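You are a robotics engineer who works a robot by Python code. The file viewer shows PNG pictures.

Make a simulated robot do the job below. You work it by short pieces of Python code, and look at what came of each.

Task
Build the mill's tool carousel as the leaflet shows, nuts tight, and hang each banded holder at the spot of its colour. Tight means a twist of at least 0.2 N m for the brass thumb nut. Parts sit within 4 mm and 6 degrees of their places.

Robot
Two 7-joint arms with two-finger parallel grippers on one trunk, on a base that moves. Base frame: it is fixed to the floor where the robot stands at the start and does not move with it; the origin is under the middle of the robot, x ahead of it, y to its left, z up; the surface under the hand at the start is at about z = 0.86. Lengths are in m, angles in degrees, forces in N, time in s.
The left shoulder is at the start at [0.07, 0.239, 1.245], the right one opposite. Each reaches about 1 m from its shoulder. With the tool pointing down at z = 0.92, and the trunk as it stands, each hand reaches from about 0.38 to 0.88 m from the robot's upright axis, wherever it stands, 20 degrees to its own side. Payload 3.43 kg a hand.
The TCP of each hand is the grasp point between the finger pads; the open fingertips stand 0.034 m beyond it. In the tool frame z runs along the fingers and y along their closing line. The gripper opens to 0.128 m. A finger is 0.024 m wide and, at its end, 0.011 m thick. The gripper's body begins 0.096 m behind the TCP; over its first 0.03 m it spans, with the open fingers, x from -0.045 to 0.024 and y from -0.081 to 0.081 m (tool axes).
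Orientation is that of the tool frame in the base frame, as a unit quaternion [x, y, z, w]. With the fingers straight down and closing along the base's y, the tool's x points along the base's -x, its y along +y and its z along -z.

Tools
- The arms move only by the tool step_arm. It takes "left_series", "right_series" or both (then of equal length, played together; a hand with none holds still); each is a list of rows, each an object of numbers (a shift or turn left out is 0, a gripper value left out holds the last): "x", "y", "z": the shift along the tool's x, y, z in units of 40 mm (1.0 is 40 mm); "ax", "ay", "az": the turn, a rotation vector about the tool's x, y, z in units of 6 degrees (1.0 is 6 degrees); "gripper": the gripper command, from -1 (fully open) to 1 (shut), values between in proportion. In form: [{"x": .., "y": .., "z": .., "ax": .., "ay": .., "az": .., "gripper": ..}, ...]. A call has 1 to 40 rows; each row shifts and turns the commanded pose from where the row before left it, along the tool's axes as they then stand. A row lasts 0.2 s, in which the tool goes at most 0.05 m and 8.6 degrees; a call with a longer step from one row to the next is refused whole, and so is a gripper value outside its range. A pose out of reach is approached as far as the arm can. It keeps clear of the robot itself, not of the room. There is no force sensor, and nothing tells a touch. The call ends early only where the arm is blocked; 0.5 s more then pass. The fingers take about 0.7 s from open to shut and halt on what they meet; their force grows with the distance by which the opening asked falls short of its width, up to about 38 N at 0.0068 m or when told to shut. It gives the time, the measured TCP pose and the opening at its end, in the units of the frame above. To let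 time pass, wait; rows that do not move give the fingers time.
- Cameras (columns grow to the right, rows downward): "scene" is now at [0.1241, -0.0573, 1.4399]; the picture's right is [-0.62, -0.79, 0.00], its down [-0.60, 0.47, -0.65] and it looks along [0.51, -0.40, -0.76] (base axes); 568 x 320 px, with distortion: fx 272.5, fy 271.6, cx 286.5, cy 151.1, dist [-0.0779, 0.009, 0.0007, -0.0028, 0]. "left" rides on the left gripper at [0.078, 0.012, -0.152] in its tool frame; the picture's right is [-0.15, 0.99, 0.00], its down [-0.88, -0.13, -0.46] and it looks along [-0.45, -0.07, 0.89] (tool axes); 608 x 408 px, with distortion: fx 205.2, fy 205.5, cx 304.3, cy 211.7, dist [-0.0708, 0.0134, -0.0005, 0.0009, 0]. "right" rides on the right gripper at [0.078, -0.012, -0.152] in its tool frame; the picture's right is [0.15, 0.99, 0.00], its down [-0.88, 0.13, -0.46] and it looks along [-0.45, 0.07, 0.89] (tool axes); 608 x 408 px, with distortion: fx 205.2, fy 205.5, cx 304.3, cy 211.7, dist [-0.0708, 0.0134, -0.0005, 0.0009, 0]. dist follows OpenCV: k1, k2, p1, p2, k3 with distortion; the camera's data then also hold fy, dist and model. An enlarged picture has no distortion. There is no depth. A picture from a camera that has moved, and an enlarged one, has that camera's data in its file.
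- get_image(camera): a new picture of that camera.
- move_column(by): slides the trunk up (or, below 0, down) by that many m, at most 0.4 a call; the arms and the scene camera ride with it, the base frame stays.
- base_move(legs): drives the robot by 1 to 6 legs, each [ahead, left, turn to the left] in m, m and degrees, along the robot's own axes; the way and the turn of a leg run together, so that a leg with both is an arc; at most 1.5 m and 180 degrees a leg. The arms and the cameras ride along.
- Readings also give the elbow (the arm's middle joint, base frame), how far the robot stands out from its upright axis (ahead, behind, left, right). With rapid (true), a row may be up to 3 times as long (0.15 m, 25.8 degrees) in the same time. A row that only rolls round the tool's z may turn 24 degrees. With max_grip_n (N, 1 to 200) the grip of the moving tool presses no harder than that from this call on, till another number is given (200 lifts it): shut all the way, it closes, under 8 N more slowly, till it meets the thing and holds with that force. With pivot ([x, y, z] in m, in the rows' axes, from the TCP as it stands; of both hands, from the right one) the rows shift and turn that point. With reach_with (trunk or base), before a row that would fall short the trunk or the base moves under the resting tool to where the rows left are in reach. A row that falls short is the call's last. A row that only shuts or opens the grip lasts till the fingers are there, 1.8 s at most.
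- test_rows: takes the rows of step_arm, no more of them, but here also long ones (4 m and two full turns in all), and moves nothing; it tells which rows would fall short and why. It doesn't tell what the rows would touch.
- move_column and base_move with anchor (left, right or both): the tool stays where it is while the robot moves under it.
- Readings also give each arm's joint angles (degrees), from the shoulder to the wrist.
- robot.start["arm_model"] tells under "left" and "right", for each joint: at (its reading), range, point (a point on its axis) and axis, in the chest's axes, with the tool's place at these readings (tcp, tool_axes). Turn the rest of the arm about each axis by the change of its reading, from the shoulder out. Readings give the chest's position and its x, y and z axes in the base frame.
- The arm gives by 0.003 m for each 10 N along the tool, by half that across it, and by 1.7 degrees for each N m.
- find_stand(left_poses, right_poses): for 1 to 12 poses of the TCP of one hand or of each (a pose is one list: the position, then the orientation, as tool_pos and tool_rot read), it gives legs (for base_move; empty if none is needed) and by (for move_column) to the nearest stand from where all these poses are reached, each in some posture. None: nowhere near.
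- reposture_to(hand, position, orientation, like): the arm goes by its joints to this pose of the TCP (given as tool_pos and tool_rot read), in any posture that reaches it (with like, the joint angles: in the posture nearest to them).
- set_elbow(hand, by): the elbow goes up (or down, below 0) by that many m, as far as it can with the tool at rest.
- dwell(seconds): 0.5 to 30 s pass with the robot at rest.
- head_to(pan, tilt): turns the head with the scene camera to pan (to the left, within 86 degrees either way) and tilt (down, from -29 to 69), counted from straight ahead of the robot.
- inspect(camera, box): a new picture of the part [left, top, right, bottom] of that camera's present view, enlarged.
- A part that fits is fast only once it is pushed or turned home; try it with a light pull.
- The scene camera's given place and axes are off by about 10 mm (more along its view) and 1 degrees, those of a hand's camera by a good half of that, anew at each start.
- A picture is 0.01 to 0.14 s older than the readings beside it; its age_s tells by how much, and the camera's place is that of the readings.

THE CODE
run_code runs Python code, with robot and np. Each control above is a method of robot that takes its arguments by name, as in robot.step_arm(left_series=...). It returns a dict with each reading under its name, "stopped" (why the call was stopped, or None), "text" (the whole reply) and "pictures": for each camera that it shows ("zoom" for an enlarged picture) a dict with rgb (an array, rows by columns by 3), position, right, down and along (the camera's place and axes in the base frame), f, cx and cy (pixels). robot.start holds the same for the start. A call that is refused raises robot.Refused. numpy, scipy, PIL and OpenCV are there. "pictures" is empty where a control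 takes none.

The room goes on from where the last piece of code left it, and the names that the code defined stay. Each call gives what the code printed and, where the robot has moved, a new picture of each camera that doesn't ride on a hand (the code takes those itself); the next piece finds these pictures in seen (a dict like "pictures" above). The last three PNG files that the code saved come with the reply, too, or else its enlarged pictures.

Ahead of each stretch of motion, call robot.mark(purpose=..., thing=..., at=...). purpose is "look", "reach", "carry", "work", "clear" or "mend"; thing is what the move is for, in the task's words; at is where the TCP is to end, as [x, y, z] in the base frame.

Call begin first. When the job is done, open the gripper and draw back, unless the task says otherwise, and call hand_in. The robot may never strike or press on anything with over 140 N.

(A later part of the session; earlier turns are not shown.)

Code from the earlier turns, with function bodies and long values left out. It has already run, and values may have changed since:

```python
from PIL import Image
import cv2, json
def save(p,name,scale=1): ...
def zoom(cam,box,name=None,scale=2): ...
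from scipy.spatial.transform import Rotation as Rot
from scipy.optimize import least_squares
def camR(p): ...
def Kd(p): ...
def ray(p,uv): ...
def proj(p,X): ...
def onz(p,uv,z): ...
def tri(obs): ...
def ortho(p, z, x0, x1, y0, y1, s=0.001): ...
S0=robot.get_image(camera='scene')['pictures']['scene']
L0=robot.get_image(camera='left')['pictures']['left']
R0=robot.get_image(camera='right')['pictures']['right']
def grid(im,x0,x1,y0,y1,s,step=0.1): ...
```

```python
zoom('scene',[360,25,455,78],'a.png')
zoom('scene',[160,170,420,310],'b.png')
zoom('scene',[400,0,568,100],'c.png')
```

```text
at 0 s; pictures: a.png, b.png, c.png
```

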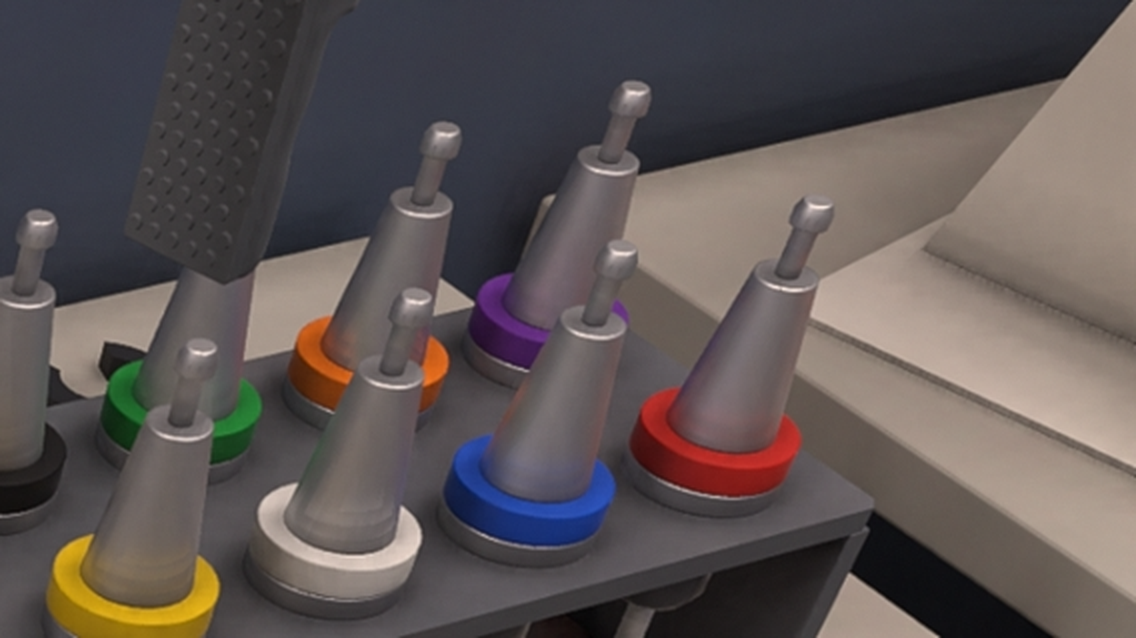

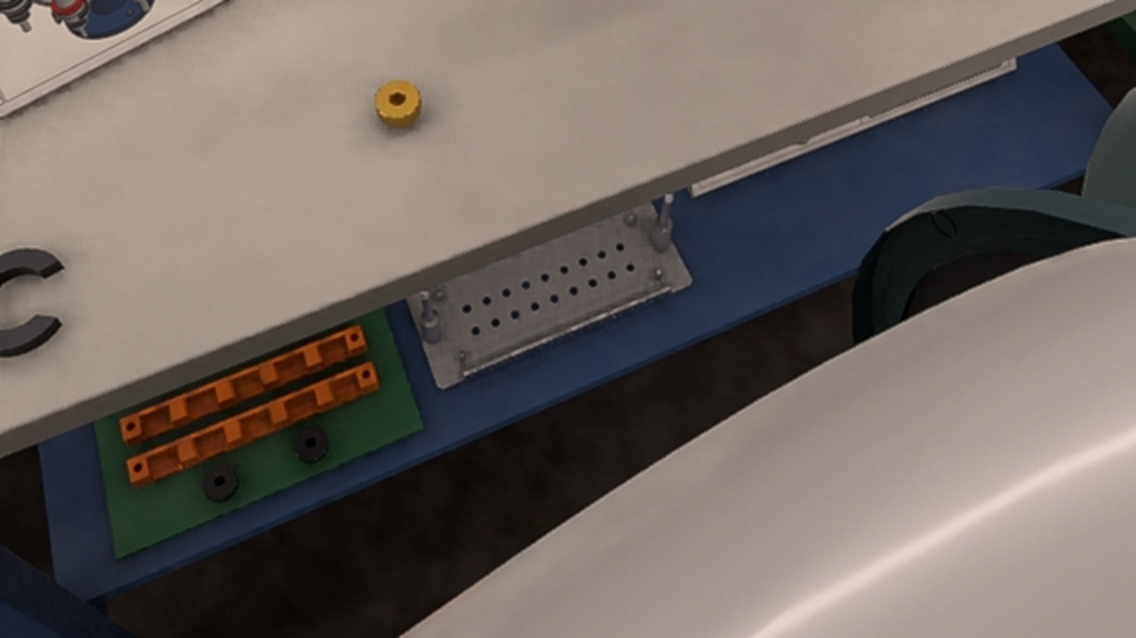

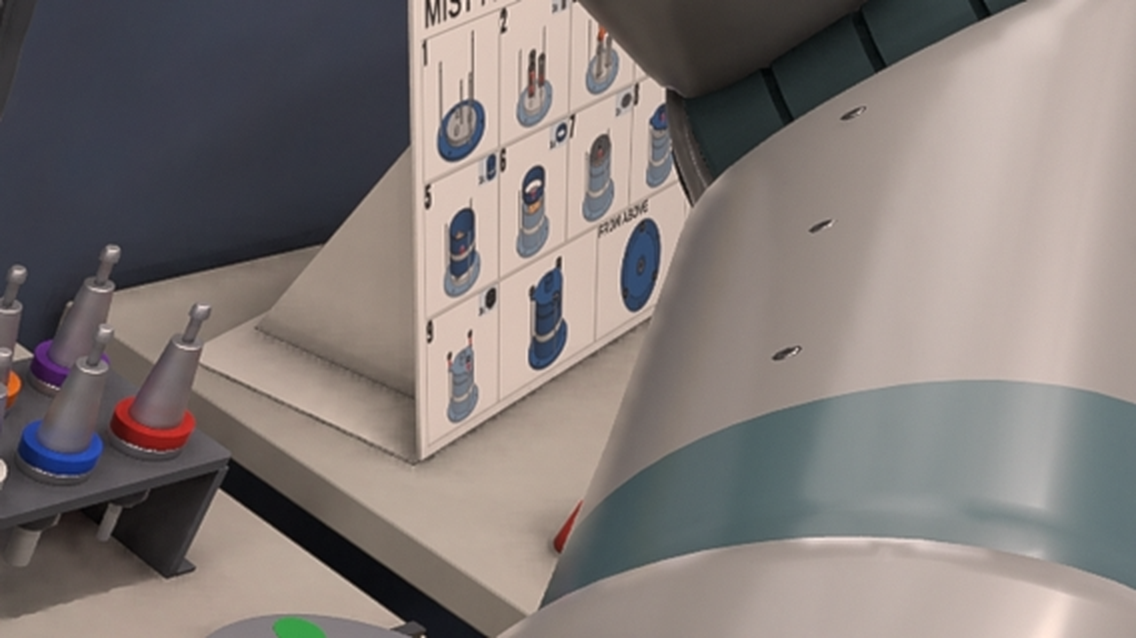

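```python
ZR0=zoom('right',[238,145,346,247],'a.png')
ZS0=zoom('scene',[268,72,362,135],'b.png')
ZN=zoom('scene',[226,177,276,205],'c.png')
ZL0=zoom('left',[0,5,120,190])
for z in (ZR0,ZS0,ZN,ZL0): print(z['f'],z['cx'],z['cy'],z['rgb'].shape,z['along'])
```

```text
813.9 354.0 268.1 (410, 608, 3) [ 0.4509  0.0675 -0.89  ]
1348.6 139.9 398.8 (319, 568, 3) [ 0.5092 -0.4017 -0.7611]
3064.2 684.4 -292.1 (319, 568, 3) [ 0.5092 -0.4017 -0.7611]
410.8 693.8 455.2 (410, 608, 3) [ 0.4509 -0.0664 -0.8901]
at 0 s; pictures: a.png, b.png, c.png
```

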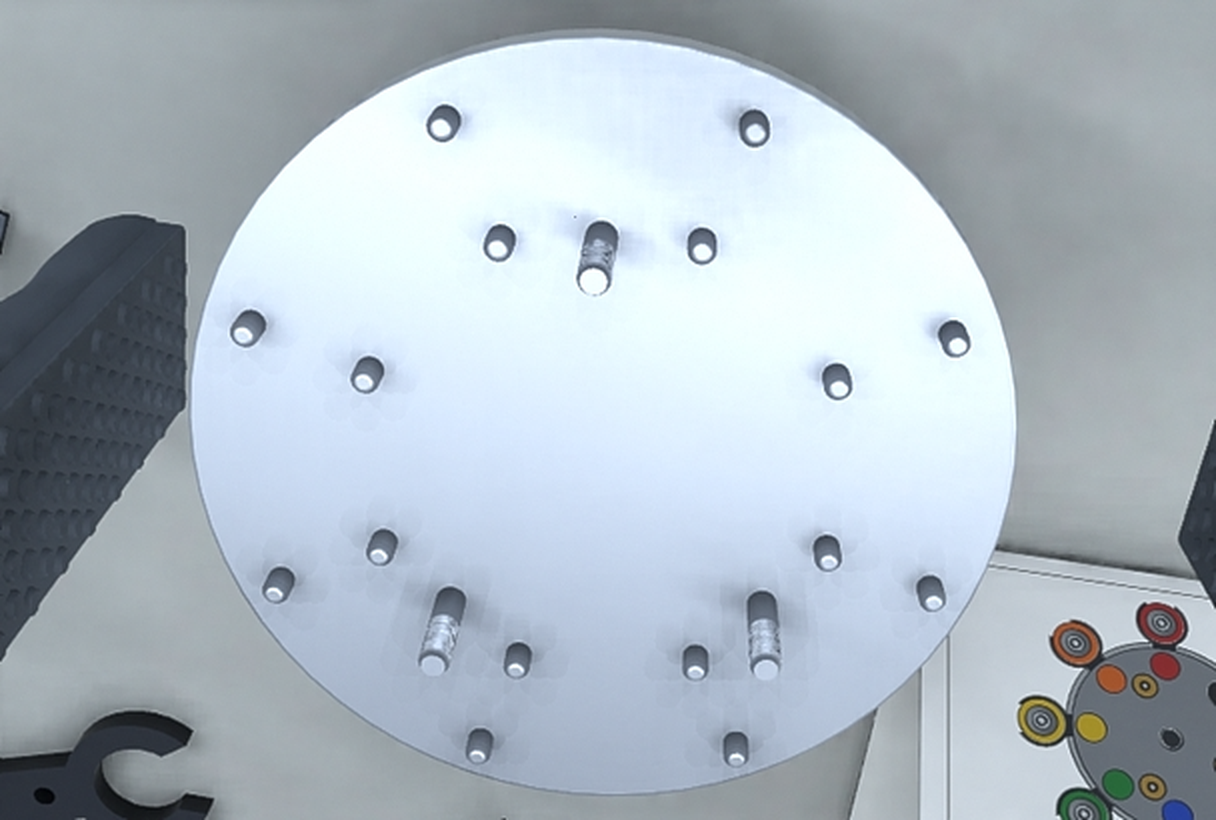

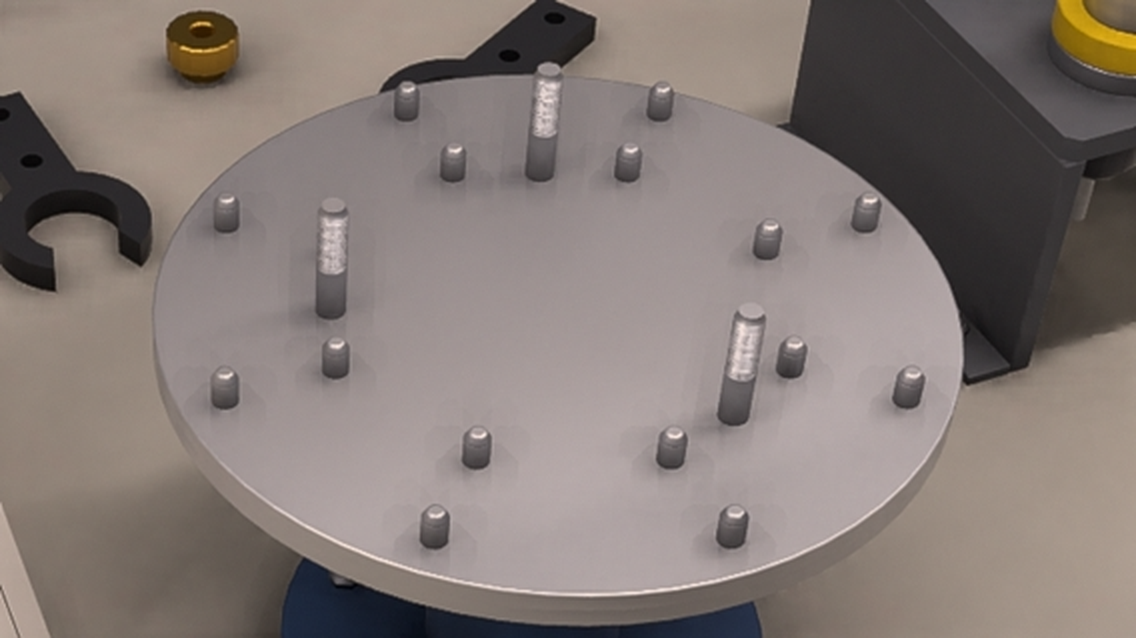

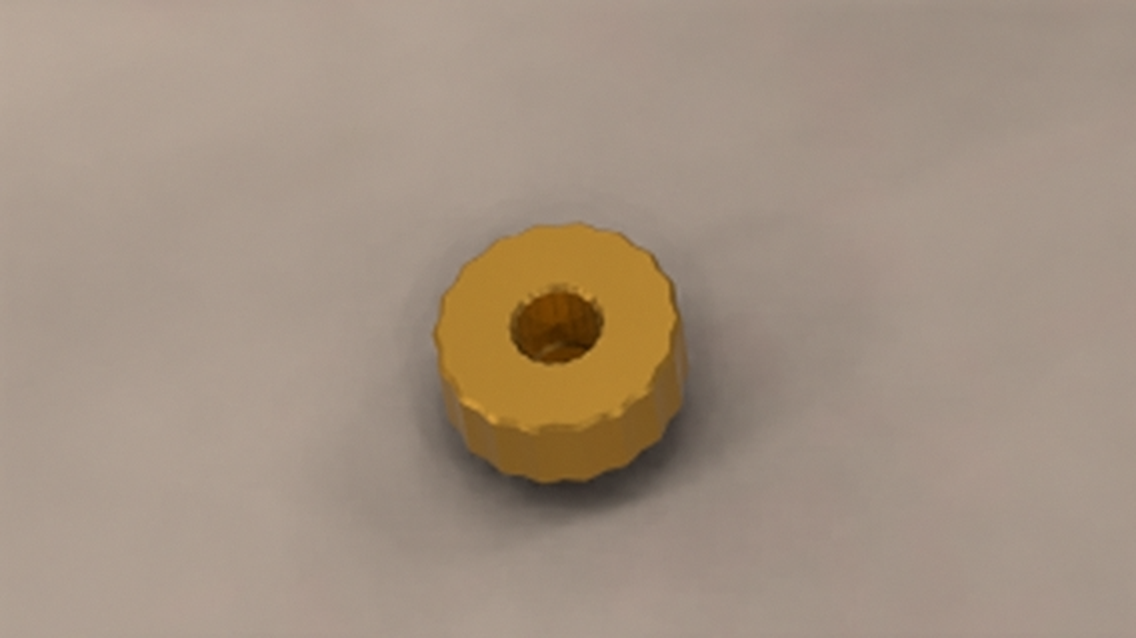

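```python
ZL1=zoom('left',[0,0,160,190]); ZL2=zoom('left',[300,10,420,80]); ZL3=zoom('left',[0,170,150,270])
ZR1=zoom('right',[215,135,365,275]); ZR2=zoom('right',[20,110,230,260]); ZR3=zoom('right',[20,0,250,120])
ZS1=zoom('scene',[245,55,375,160]); ZS2=zoom('scene',[330,20,450,110]); ZS3=zoom('scene',[380,80,490,165])
ZRF1=zoom('right',[420,165,520,230],'a.png'); ZSF1=zoom('scene',[75,215,215,300],'b.png')
def corr(p,d):
    R=camR(p); q=dict(p)
    q['position']=np.asarray(p['position'])+R@d[:3]
    R2=R@Rot.from_rotvec(d[3:]).as_matrix()
    q['right'],q['down'],q['along']=R2.T
    return q
def h(u,v): return ((u+0.5)/2-0.5,(v+0.5)/2-0.5)
obs=[]
for k,uv in enumerate([(737,757),(933,600),(957,345),(754,134),(441,128),(243,335),(274,593),(477,754)]): obs.append(('R',ZR0,('o',k),h(*uv)))
for k,uv in enumerate([(694,671),(828,560),(839,388),(702,252),(497,249),(364,382),(378,555),(515,669)]): obs.append(('R',ZR0,('i',k),h(*uv)))
for k,uv in zip((0.5,3.5,6.5),[(765,670),(593,281),(432,665)]): obs.append(('R',ZR0,('s',k),h(*uv)))
for k,uv in enumerate([(226,198),(225,372),(435,511),(735,511),(912,372),(870,198),(661,87),(408,87)]): obs.append(('S',ZS0,('o',k),h(*uv)))
for k,uv in enumerate([(336,342),(478,432),(674,432),(794,342),(770,224),(630,148),(454,148)]): obs.append(('S',ZS0,('i',k+1),h(*uv)))
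for k,uv in zip((0.5,3.5,6.5),[(333,205),(749,312),(548,70)]): obs.append(('S',ZS0,('s',k),h(*uv)))
for key,uv in [(('o',2),(243,246)),(('i',2),(203,324)),(('i',1),(338,497)),(('o',1),(437,511)),(('i',0),(340,631)),(('o',0),(428,699)),(('i',7),(230,667)),(('o',7),(273,749)),(('i',6),(62,597)),(('s',0.5),(255,575)),(('s',6.5),(45,648))]: obs.append(('L',ZL1,key,h(*uv)))
def discpt(g,key):
    t,k=key; a=g[3]+k*np.pi/4
    r={'o':g[4],'i':g[5],'s':g[6]}[t]; z=g[2]+(g[7] if t=='s' else 0)
    return np.array([g[0]+r*np.cos(a),g[1]+r*np.sin(a),z])
def res(x):
    g=x[:8]; D={'R':x[8:14],'S':x[14:20],'L':x[20:26]}
    r=[(proj(corr(p,D[c]),discpt(g,key))[0]-uv)/0.5 for c,p,key,uv in obs]
    pr=[D['R']/([.004]*3+[.007]*3),D['L']/([.004]*3+[.007]*3),D['S']/([.008]*3+[.014]*3)]
    return np.concatenate(r+pr)
x0=np.r_[0.49,-0.45,1.0,0.35,0.09,0.06,0.055,0.02,np.zeros(18)]
s=least_squares(res,x0,loss='soft_l1')
print(s.x[:8],np.degrees(s.x[3])); print(s.x[8:].reshape(3,6)); print(np.abs(s.fun[:-18]).reshape(-1,2).max(1).round(1))
```

```text
[ 0.4915 -0.4466  1.0133  0.5176  0.0889  0.06    0.0562  0.0234] 29.65502995527151
[[ 0.0022  0.0018 -0.0082 -0.0082  0.0018  0.0058]
 [ 0.0066  0.0045  0.0024  0.0048  0.0049 -0.0024]
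 [-0.0009  0.0002  0.006  -0.016   0.0107 -0.0018]]
[1.3 1.2 0.4 0.8 0.7 0.4 0.1 0.4 1.  0.9 0.7 0.3 0.2 0.7 0.4 0.4 1.6 0.3 0.6 0.3 0.6 0.6 0.5 0.4 1.2 1.1 0.5 0.5 0.3 0.2 0.2 0.7 0.4 0.4 0.3 1.9 1.1 0.7 0.1
 0.5 0.6 0.5 1.5 0.6 0.9 0.2 0.2 3.5]
at 0 s; pictures: a.png, b.png
```

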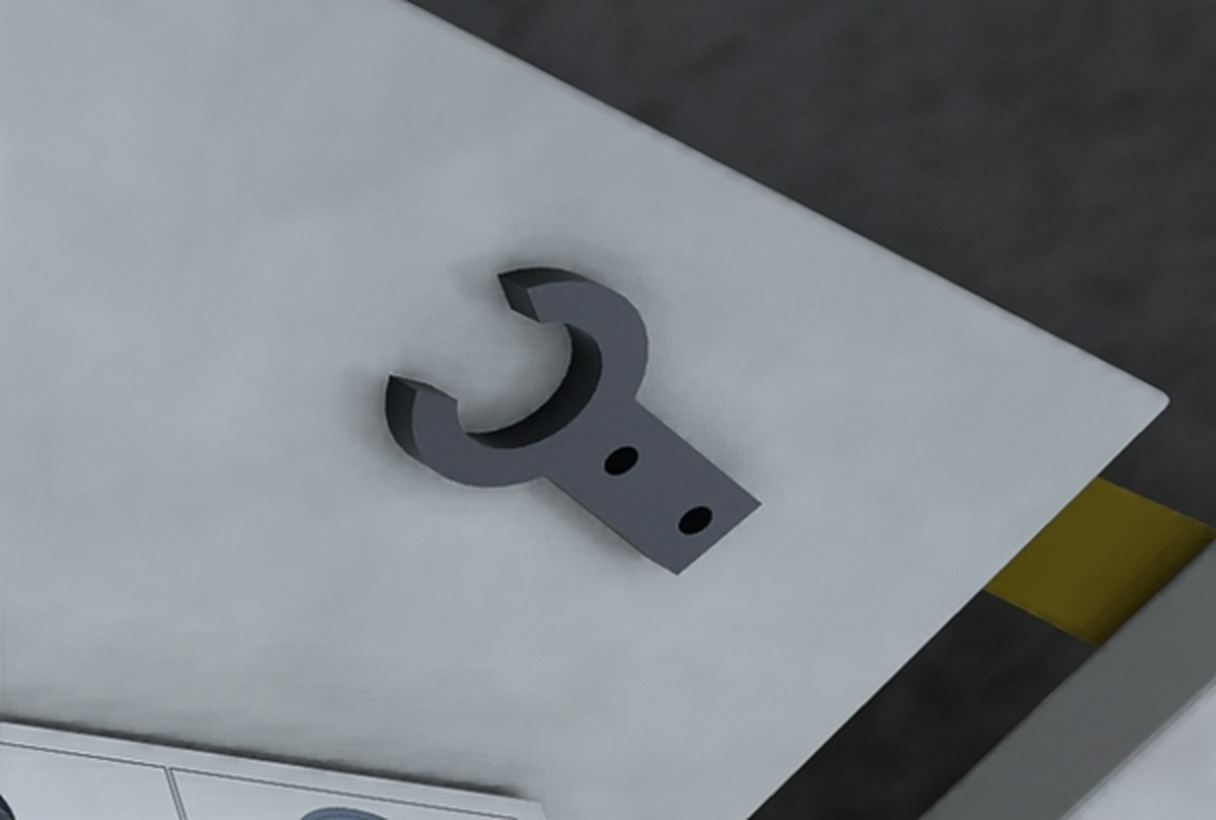

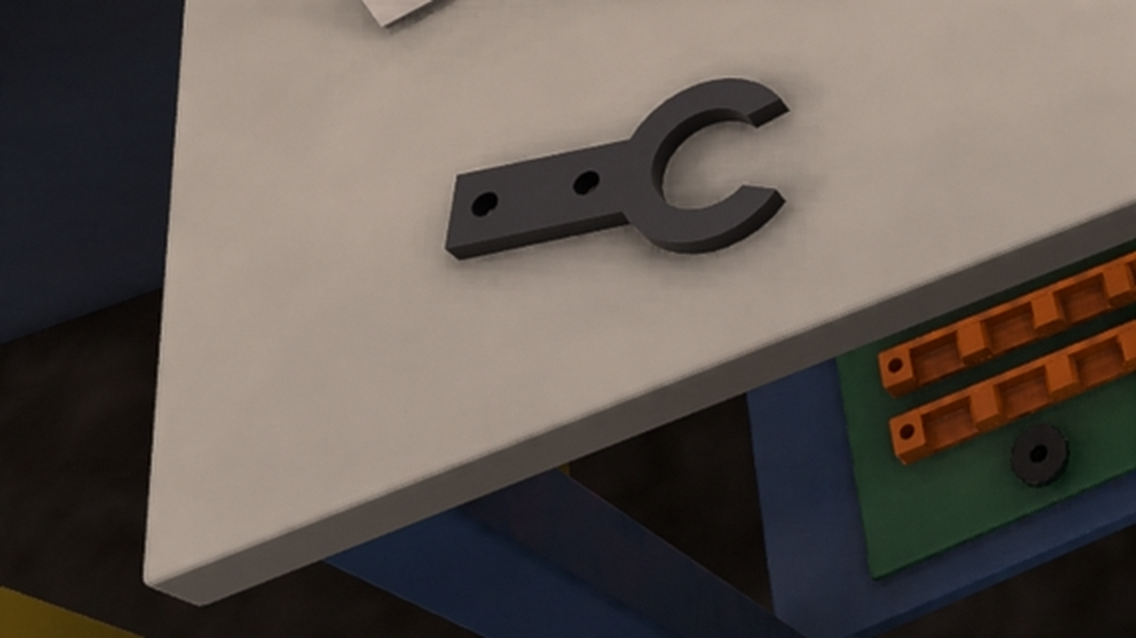

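```python
fobs=[('R',ZRF1,(0,0),h(621,461)),('R',ZRF1,(0,1),h(695,520)),('S',ZSF1,(0,0),h(586,182)),('S',ZSF1,(0,1),h(485,204)),('L',ZL2,(0,0),h(624,447)),('L',ZL2,(0,1),h(782,513)),
('R',ZR3,(1,0),h(970,476)),('R',ZR3,(1,1),h(902,481)),('S',ZS3,(1,0),h(361,441)),('S',ZS3,(1,1),h(391,401)),
('S',ZS1,(2,0),h(274,203)),('S',ZS1,(2,1),h(255,175)),
('R',ZR1,(3,0),h(213,636)),('R',ZR1,(3,1),h(157,642)),('S',ZS0,(3,0),h(509,56)),('S',ZS0,(3,1),h(554,18)),('L',ZL3,(3,0),h(718,402)),('L',ZL3,(3,1),h(655,433)),
('L',ZL3,(4,0),h(259,444)),('L',ZL3,(4,1),h(151,409))]
cols=['red','blue','white','yellow','purple','orange','green','black']
hobs=[('R',ZR2,i,h(*uv)) for i,uv in enumerate([(68,277),(319,363),(553,441),(773,516),(118,479),(346,549),(560,617)])]+[('S',ZS2,i,h(*uv)) for i,uv in enumerate([(837,159),(718,185),(594,214),(463,244),(726,88),(610,113)])]+[('S',ZS2,7,h(364,166))]
def res(x):
    g=x[:8]; D={'R':x[8:14],'S':x[14:20],'L':x[20:26]}
    zf=x[26]; F=x[27:42].reshape(5,3); zh=x[42]; H=x[43:59].reshape(8,2)
    r=[(proj(corr(p,D[c]),discpt(g,key))[0]-uv)/0.5 for c,p,key,uv in obs]
    for c,p,(i,j),uv in fobs:
        X=np.r_[F[i,:2]-j*(g[4]-g[5])*np.array([np.cos(F[i,2]),np.sin(F[i,2])]),zf]
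        r.append((proj(corr(p,D[c]),X)[0]-uv)/0.6)
    for c,p,i,uv in hobs: r.append((proj(corr(p,D[c]),np.r_[H[i],zh])[0]-uv)/0.7)
    pr=[D['R']/([.004]*3+[.007]*3),D['L']/([.004]*3+[.007]*3),D['S']/([.008]*3+[.014]*3)]
    return np.concatenate(r+pr)
x0=np.r_[s.x,0.87,0.47,0.04,-2,0.3,-0.66,1.8,0.76,-0.46,3.1,0.71,-0.63,1.8,0.7,-0.83,1,1.05,np.tile([0.5,-0.8],8)]
s2=least_squares(res,x0,loss='soft_l1'); x=s2.x
print(x[:8],np.degrees(x[3])); print(x[8:26].reshape(3,6)); print(np.abs(s2.fun[:-18]).reshape(-1,2).max(1).round(1))
F=x[27:42].reshape(5,3); print(x[26]); print(np.c_[F[:,:2],np.degrees(F[:,2])]); print(x[42]); print(x[43:].reshape(8,2))
cov=np.linalg.inv(s2.jac.T@s2.jac); print(np.sqrt(np.diag(cov))[:27])
DC={'right':x[8:14].copy(),'scene':x[14:20].copy(),'left':x[20:26].copy()}
X0=x.copy()
im=ortho(corr(ZL2,DC['left']),x[26],0.40,0.52,-0.04,0.11,0.00015); Image.fromarray(grid(im,0.40,0.52,-0.04,0.11,0.00015,0.02)).save('a.png')
```

```text
[ 0.4909 -0.447   1.0124  0.5187  0.089   0.06    0.0562  0.0234] 29.71800096901429
[[ 0.0024  0.0021 -0.0083 -0.0046  0.0007  0.0038]
 [ 0.0072  0.0062  0.0019  0.0057  0.0049 -0.0029]
 [-0.0012  0.0003  0.0066 -0.0132  0.0107 -0.0011]]
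[1.4 1.9 0.6 0.7 0.5 0.4 0.1 1.  0.9 1.3 0.8 0.3 0.2 0.6 0.5 0.3 1.3 0.5 0.7 0.3 0.6 0.9 0.4 0.4 1.4 0.8 0.7 0.5 0.1 0.2 0.3 0.8 0.3 0.1 0.2 2.  0.9 1.1 0.4
 0.5 0.7 0.6 1.5 0.9 1.  0.4 0.5 3.  0.6 0.2 0.3 0.4 0.5 0.5 0.4 0.6 0.4 0.5 0.  0.  0.  0.3 0.4 0.3 0.2 0.6 0.4 0.4 0.3 0.2 0.2 0.4 0.2 0.6 0.  1.3 0.4 0.3
 0.7 0.3 1.  0. ]
0.8875313858448404
[[   0.4744    0.0336 -115.1316]
 [   0.3082   -0.6621  101.6257]
 [   0.7582   -0.4646  166.9875]
 [   0.7058   -0.6324  105.2492]
 [   0.6984   -0.7931   53.6147]]
1.050284168960875
[[ 0.4551 -0.8919]
 [ 0.4733 -0.8275]
 [ 0.4907 -0.7623]
 [ 0.5089 -0.6966]
 [ 0.5258 -0.9111]
 [ 0.5435 -0.8462]
 [ 0.5617 -0.7811]
 [ 0.5801 -0.7162]]
[0.0042 0.0046 0.0078 0.005  0.0012 0.0008 0.0008 0.0004 0.0044 0.0035 0.0061 0.0017 0.0025 0.0044 0.004  0.0046 0.0064 0.0013 0.0035 0.0038 0.0038 0.0032
 0.0064 0.0022 0.0029 0.0045 0.0091]
at 0 s; pictures: a.png
```

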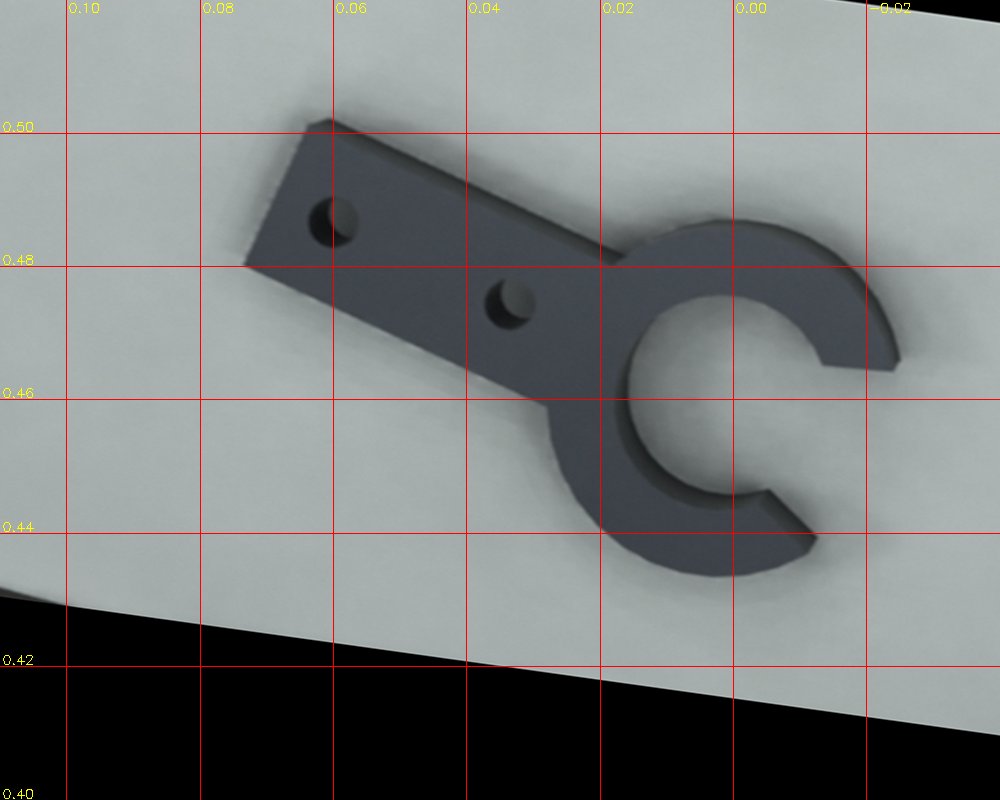

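```python
def toolpose(r,hand):
    return np.array(r[hand+'_tool_pos'],float),Rot.from_quat(r[hand+'_tool_rot']).as_matrix()
st=robot.start
def drawpts(p,X,name,scale=2,col=(255,0,0)):
    im=cv2.resize(np.asarray(p['rgb']),None,fx=scale,fy=scale,interpolation=cv2.INTER_CUBIC)
    for uv in proj(p,X):
        if abs(uv).max()<5000: cv2.circle(im,tuple(((uv+0.5)*scale*16-8).astype(int)),24,col,-1,cv2.LINE_AA,4)
    Image.fromarray(im).save(name); return im
ZRf=zoom('right',[150,150,450,270]); ZLf=zoom('left',[120,150,450,300])
for hand,z,n in (('right',ZRf,'a.png'),('left',ZLf,'b.png')):
    P,R=toolpose(st,hand)
    X=np.array([[sx*0.012,sy*0.064,zz] for sx in(-1,1) for sy in(-1,1) for zz in (0.034,0,-0.034)])@R.T+P
    drawpts(corr(z,DC[hand]),X,n)
    print(hand,(z['position']-P)@R, R.T@camR(z))
a=zoom('right',[190,155,290,222]); b=zoom('right',[340,175,440,242])
Image.fromarray(np.hstack([a['rgb'],b['rgb']])).save('c.png'); ZRfa,ZRfb=a,b
```

```text
right [ 0.0771 -0.0133 -0.1504] [[ 0.1461 -0.8796 -0.4527]
 [ 0.9893  0.1296  0.0675]
 [-0.0007 -0.4577  0.8891]]
left [ 0.0796  0.0118 -0.1519] [[-0.1507 -0.879  -0.4524]
 [ 0.9886 -0.1326 -0.0717]
 [ 0.0031 -0.4581  0.8889]]
at 0 s; pictures: a.png, b.png, c.png
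```

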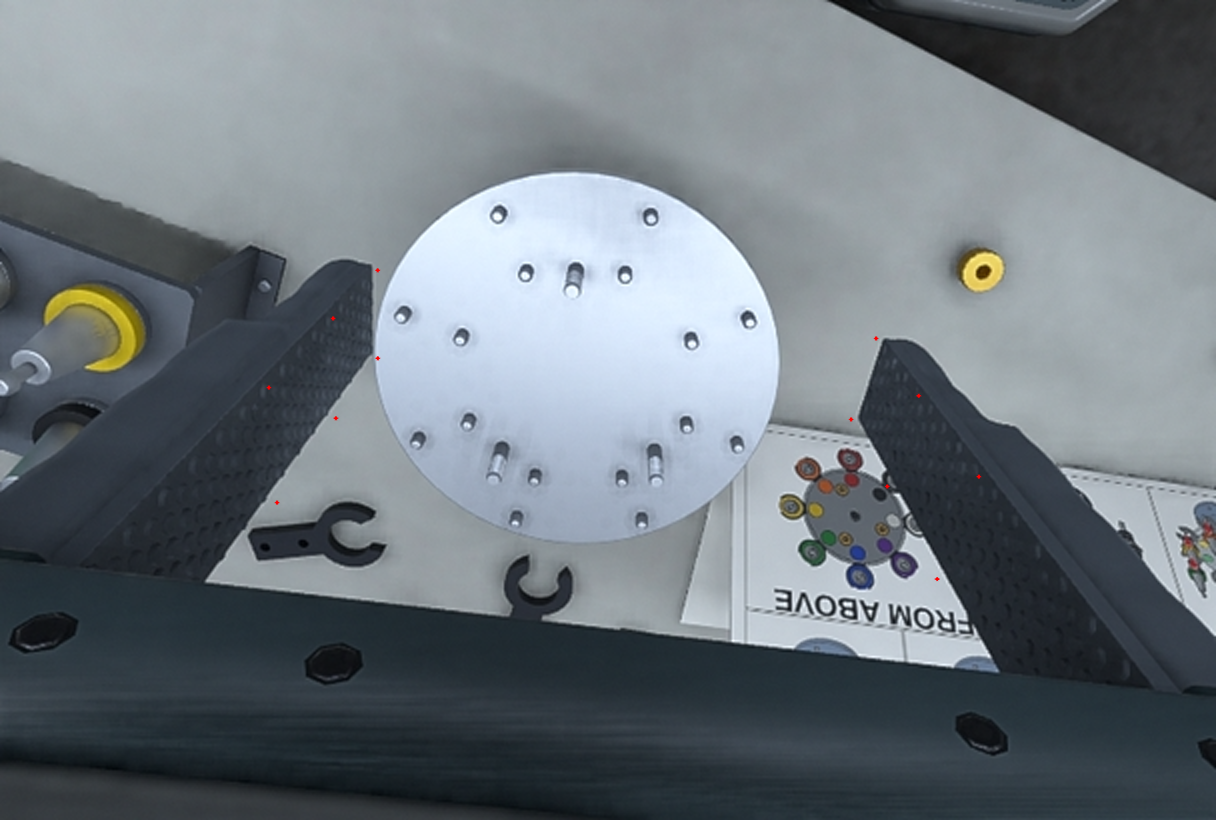

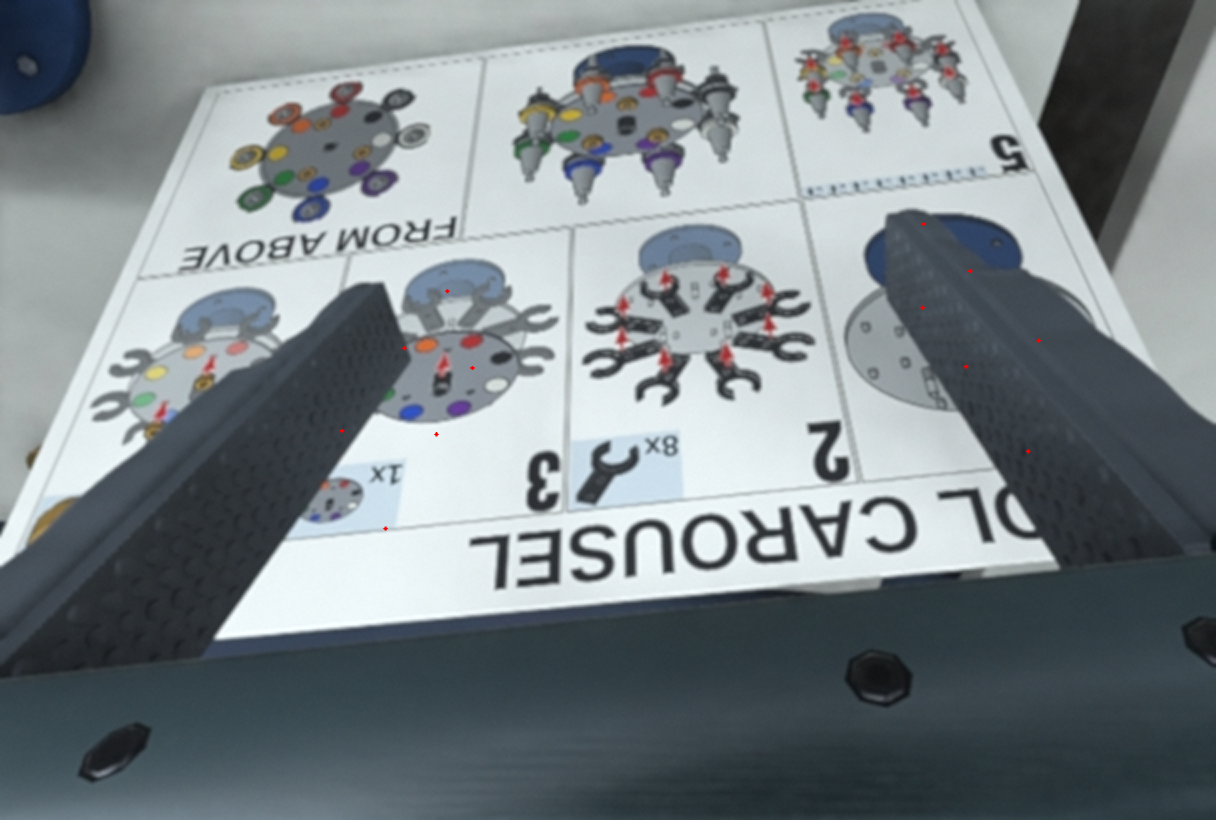

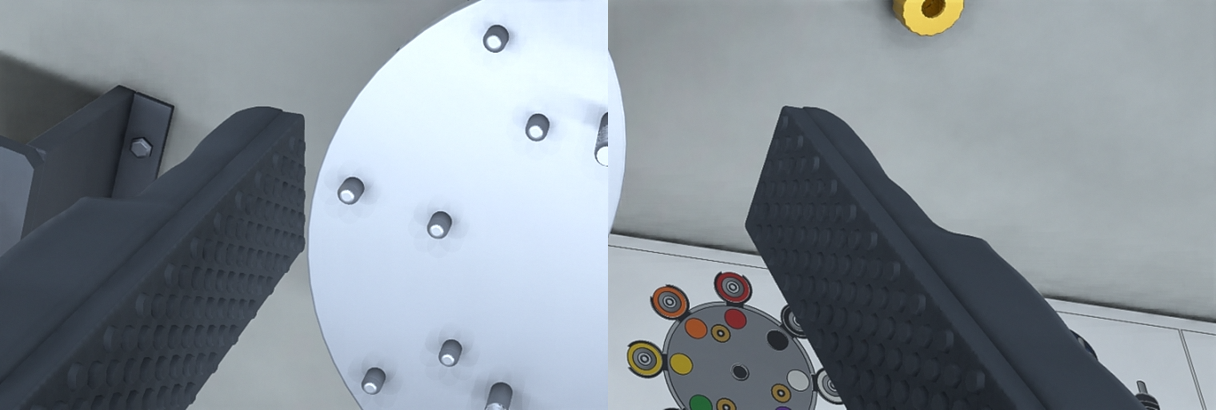

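```python
R00=np.diag([-1.,1,-1])
a=R00@camR(R0); b=R00@camR(L0); print(a); print(b); print(L0['position'])
M=np.diag([1.,-1,1]); bm=M@b@np.diag([-1.,1,1])
U,S_,Vt=np.linalg.svd((a+bm)/2); MR=U@Vt
MOUNT={'right':(np.array([0.078,-0.0116,-0.152]),MR),'left':(np.array([0.078,0.0116,-0.152]),M@MR@np.diag([-1.,1,1]))}
def camtool(p,hand):
    t,Rm=MOUNT[hand]; R=camR(p)@Rm.T
    return np.asarray(p['position'])-R@t,R
print(camtool(R0,'right')[0],camtool(L0,'left')[0])
tobs=[('R','right',ZRfa,(1,-1),(304,114)),('R','right',ZRfa,(-1,-1),(304,247)),('R','right',ZRfb,(1,1),(175,107)),('R','right',ZRfb,(-1,1),(137,227)),
('L','left',ZLf,(1,-1),h(383,283)),('L','left',ZLf,(-1,-1),h(405,346)),('L','left',ZLf,(1,1),h(888,215)),('L','left',ZLf,(-1,1),h(888,297))]
def res3(x):
    r=[res(x)]; D={'R':x[8:14],'L':x[20:26]}; fg=x[59:62]
    for c,hand,p,(sx,sy),uv in tobs:
        P,R=camtool(p,hand)
        r.append((proj(corr(p,D[c]),P+R@(fg*[sx,sy,1]))[0]-uv)/1.0)
    r.append((fg-[0.012,0.0643,0.034])/[0.0005,0.0005,0.0007])
    return np.concatenate(r)
s3=least_squares(res3,np.r_[X0,0.012,0.064,0.034],loss='soft_l1'); x=s3.x
print(x[:8],np.degrees(x[3])); print(x[8:26].reshape(3,6)); print(s3.fun[-19:].round(1),x[59:])
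F=x[27:42].reshape(5,3); print(x[26]); print(np.c_[F[:,:2],np.degrees(F[:,2])]); print(x[42]); print(x[43:59].reshape(8,2))
cov=np.linalg.inv(s3.jac.T@s3.jac); print(np.sqrt(np.diag(cov))[:27])
DC={'right':x[8:14].copy(),'scene':x[14:20].copy(),'left':x[20:26].copy()}; X1=x.copy()
```

```text
[[ 0.1461 -0.8805 -0.4509]
 [ 0.9893  0.1296  0.0675]
 [-0.001  -0.4559  0.89  ]]
[[-0.1467 -0.8804 -0.4509]
 [ 0.9892 -0.1309 -0.0664]
 [-0.0006 -0.4558  0.8901]]
[ 0.5444 -0.0764  1.302 ]
[ 0.4028 -0.4372  1.2064] [ 0.6224 -0.0879  1.15  ]
[ 0.4994 -0.448   0.9966  0.5273  0.0917  0.0618  0.0579  0.0241] 30.210016330730504
[[-0.0005  0.0028 -0.002  -0.004   0.0042 -0.0039]
 [ 0.005   0.0153 -0.0011  0.006  -0.0001 -0.0096]
 [ 0.0102  0.0014  0.016  -0.013   0.0141 -0.0094]]
[ 0.3  0.4 -0.6 -0.5  0.4  0.2 -0.2  0.  -0.1 -2.5  3.   5.5 -0.3 -1.5 -0.3  0.4 -0.9  0.1 -0.1] [0.0116 0.0644 0.034 ]
0.8680658086883832
[[   0.4781    0.0463 -114.6476]
 [   0.3133   -0.6712  102.1044]
 [   0.7746   -0.4639  167.4654]
 [   0.7223   -0.6371  105.7246]
 [   0.7163   -0.8028   54.1181]]
1.0355954663871265
[[ 0.4667 -0.9066]
 [ 0.4847 -0.8401]
 [ 0.5021 -0.7728]
 [ 0.5202 -0.7048]
 [ 0.5396 -0.9257]
 [ 0.5572 -0.8586]
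 [ 0.5754 -0.7914]
 [ 0.5937 -0.7244]]
[0.0006 0.0002 0.0015 0.0013 0.0002 0.0001 0.0001 0.0002 0.0003 0.0005 0.0016 0.0016 0.0011 0.001  0.001  0.001  0.0017 0.0012 0.0014 0.001  0.0005 0.0006
 0.0016 0.0021 0.0016 0.0012 0.0017]
at 0 s; pictures: none, as the robot has not moved
```

```python
def C(p,cam): return corr(p,DC[cam])
S0c,R0c,L0c=C(S0,'scene'),C(R0,'right'),C(L0,'left')
print('bench FL',onz(C(ZRF1,'right'),h(1169,400),0.86),onz(C(ZSF1,'scene'),h(144,581),0.86))
print('front edge',onz(C(ZR3,'right'),[h(575,0),h(1215,333)],0.86))
print('right edge',onz(C(ZR3,'right'),[h(78,0),h(200,740)],0.86))
print('back right',onz(C(ZR2,'right'),[h(293,595),h(670,707)],0.86))
print('back edge',onz(C(ZL3,'left'),[h(0,582),h(975,665)],0.86))
print('leaflet foot',onz(S0c,[(112,216),(264,138)],0.86),onz(L0c,[(171.5,136),(383,107)],0.86))
print('leaflet top',tri([(S0c,(224.5,32)),(L0c,(113,275))]))
print('leaflet base plate',onz(C(ZR1,'right'),[h(772,752),h(815,575)],0.863))
print('rack top corners',tri([(C(ZS2,'scene'),h(872,340)),(C(ZR2,'right'),h(228,106))]),tri([(C(ZS2,'scene'),h(383,478)),(C(ZR2,'right'),h(1020,400))]))
print('nut1',tri([(C(ZN,'scene'),h(557,325)),(C(ZRf,'right'),h(983,271)),(C(ZL1,'left'),h(962,216))]))
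print('knob top',tri([(C(ZS3,'scene'),h(775,220)),(C(ZR3,'right'),h(323,224))]))
for a_,b_ in (((634,195),(424,419)),((643,312),(569,316))): print('cover hole',tri([(C(ZS3,'scene'),h(*a_)),(C(ZR3,'right'),h(*b_))]))
for p,n in((S0c,'a'),(R0c,'b')):
    Image.fromarray(grid(ortho(p,0.868,0.1,1.0,-1.1,0.2,0.0011),0.1,1.0,-1.1,0.2,0.0011)).save(n+'.png')
```

```text
bench FL [[0.445  0.1797 0.86  ]] [[0.4445 0.1825 0.86  ]]
front edge [[ 0.1832 -0.8057  0.86  ]
 [ 0.2462 -0.5697  0.86  ]]
right edge [[ 0.2111 -0.9864  0.86  ]
 [ 0.4829 -1.058   0.86  ]]
back right [[ 0.7168 -1.1203  0.86  ]
 [ 0.7662 -0.9295  0.86  ]]
back edge [[ 0.7603 -0.958   0.86  ]
 [ 0.8466 -0.6274  0.86  ]]
leaflet foot [[ 0.5872  0.0893  0.86  ]
 [ 0.5769 -0.3376  0.86  ]] [[ 0.5704 -0.3383  0.86  ]
 [ 0.5765  0.0845  0.86  ]]
leaflet top (array([ 0.7011, -0.3237,  1.1239]), array([0.0088, 0.0088]))
leaflet base plate [[ 0.76   -0.3378  0.863 ]
 [ 0.6425 -0.3374  0.863 ]]
rack top corners (array([ 0.4267, -0.9377,  0.949 ]), array([0.0002, 0.0002])) (array([ 0.4998, -0.6599,  0.9464]), array([0.0008, 0.0008]))
nut1 (array([ 0.4398, -0.2045,  0.8745]), array([0.0004, 0.0002, 0.0004]))
knob top (array([ 0.2708, -0.8792,  0.9055]), array([0.0001, 0.0001]))
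cover hole (array([ 0.3273, -0.889 ,  0.8773]), array([0.0002, 0.0002]))
cover hole (array([ 0.2825, -0.8202,  0.8774]), array([0.0002, 0.0002]))
at 0 s; pictures: a.png, b.png
```

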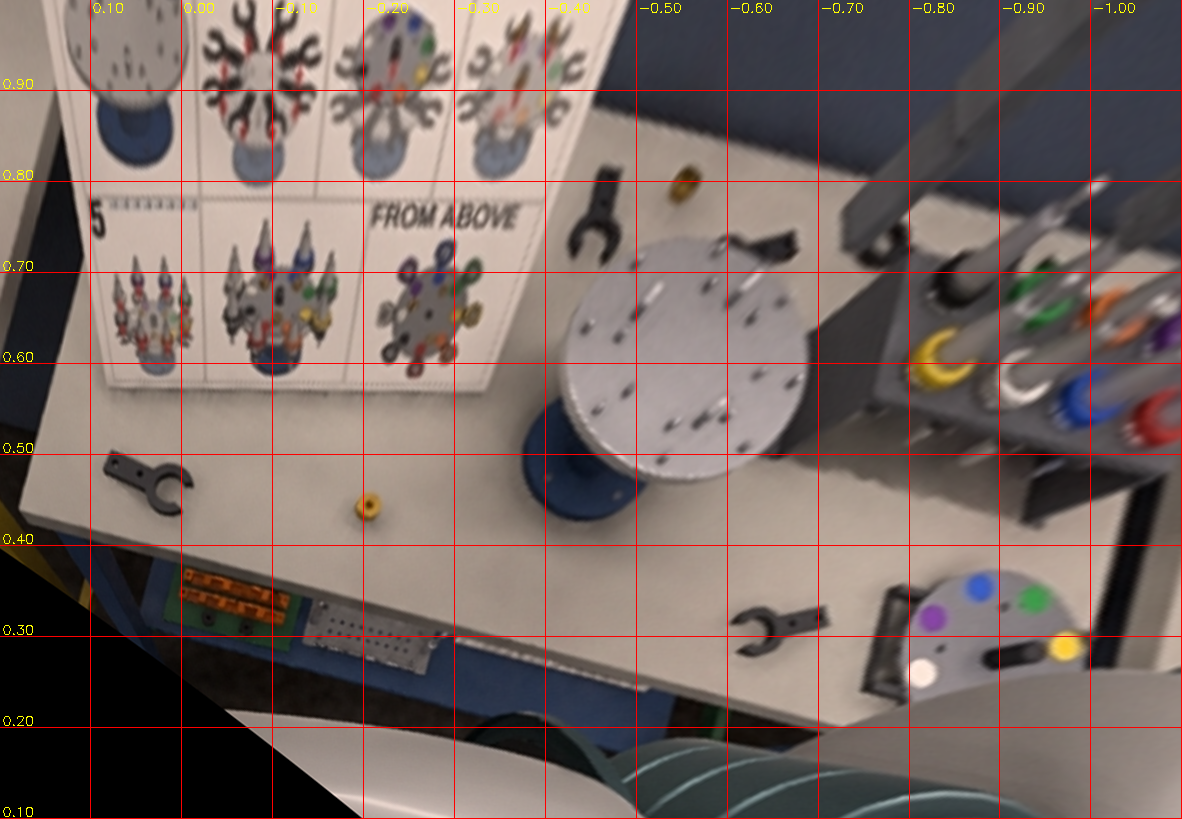

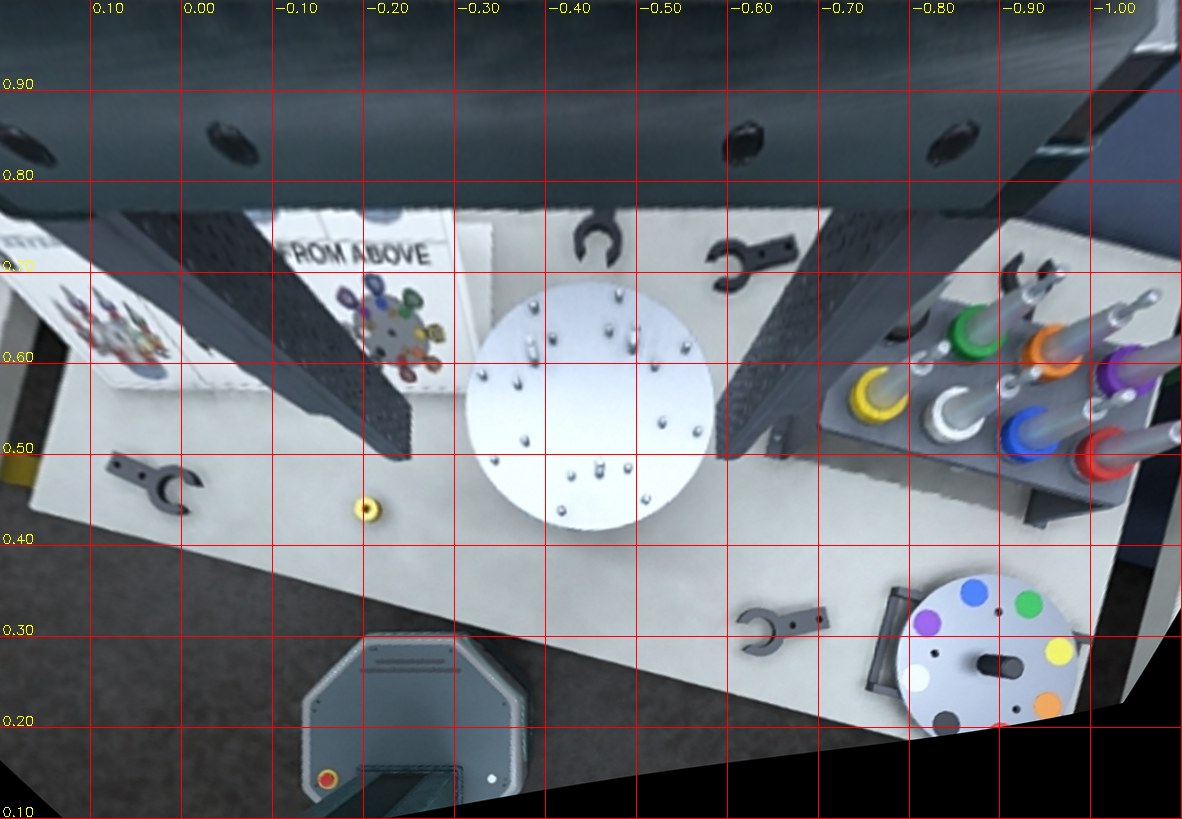

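```python
ZW1=zoom('scene',[0,0,300,110],'a.png'); ZW2=zoom('right',[0,230,160,380],'b.png'); ZW3=zoom('left',[380,100,608,400],'c.png')
```

```text
at 0 s; pictures: a.png, b.png, c.png
```

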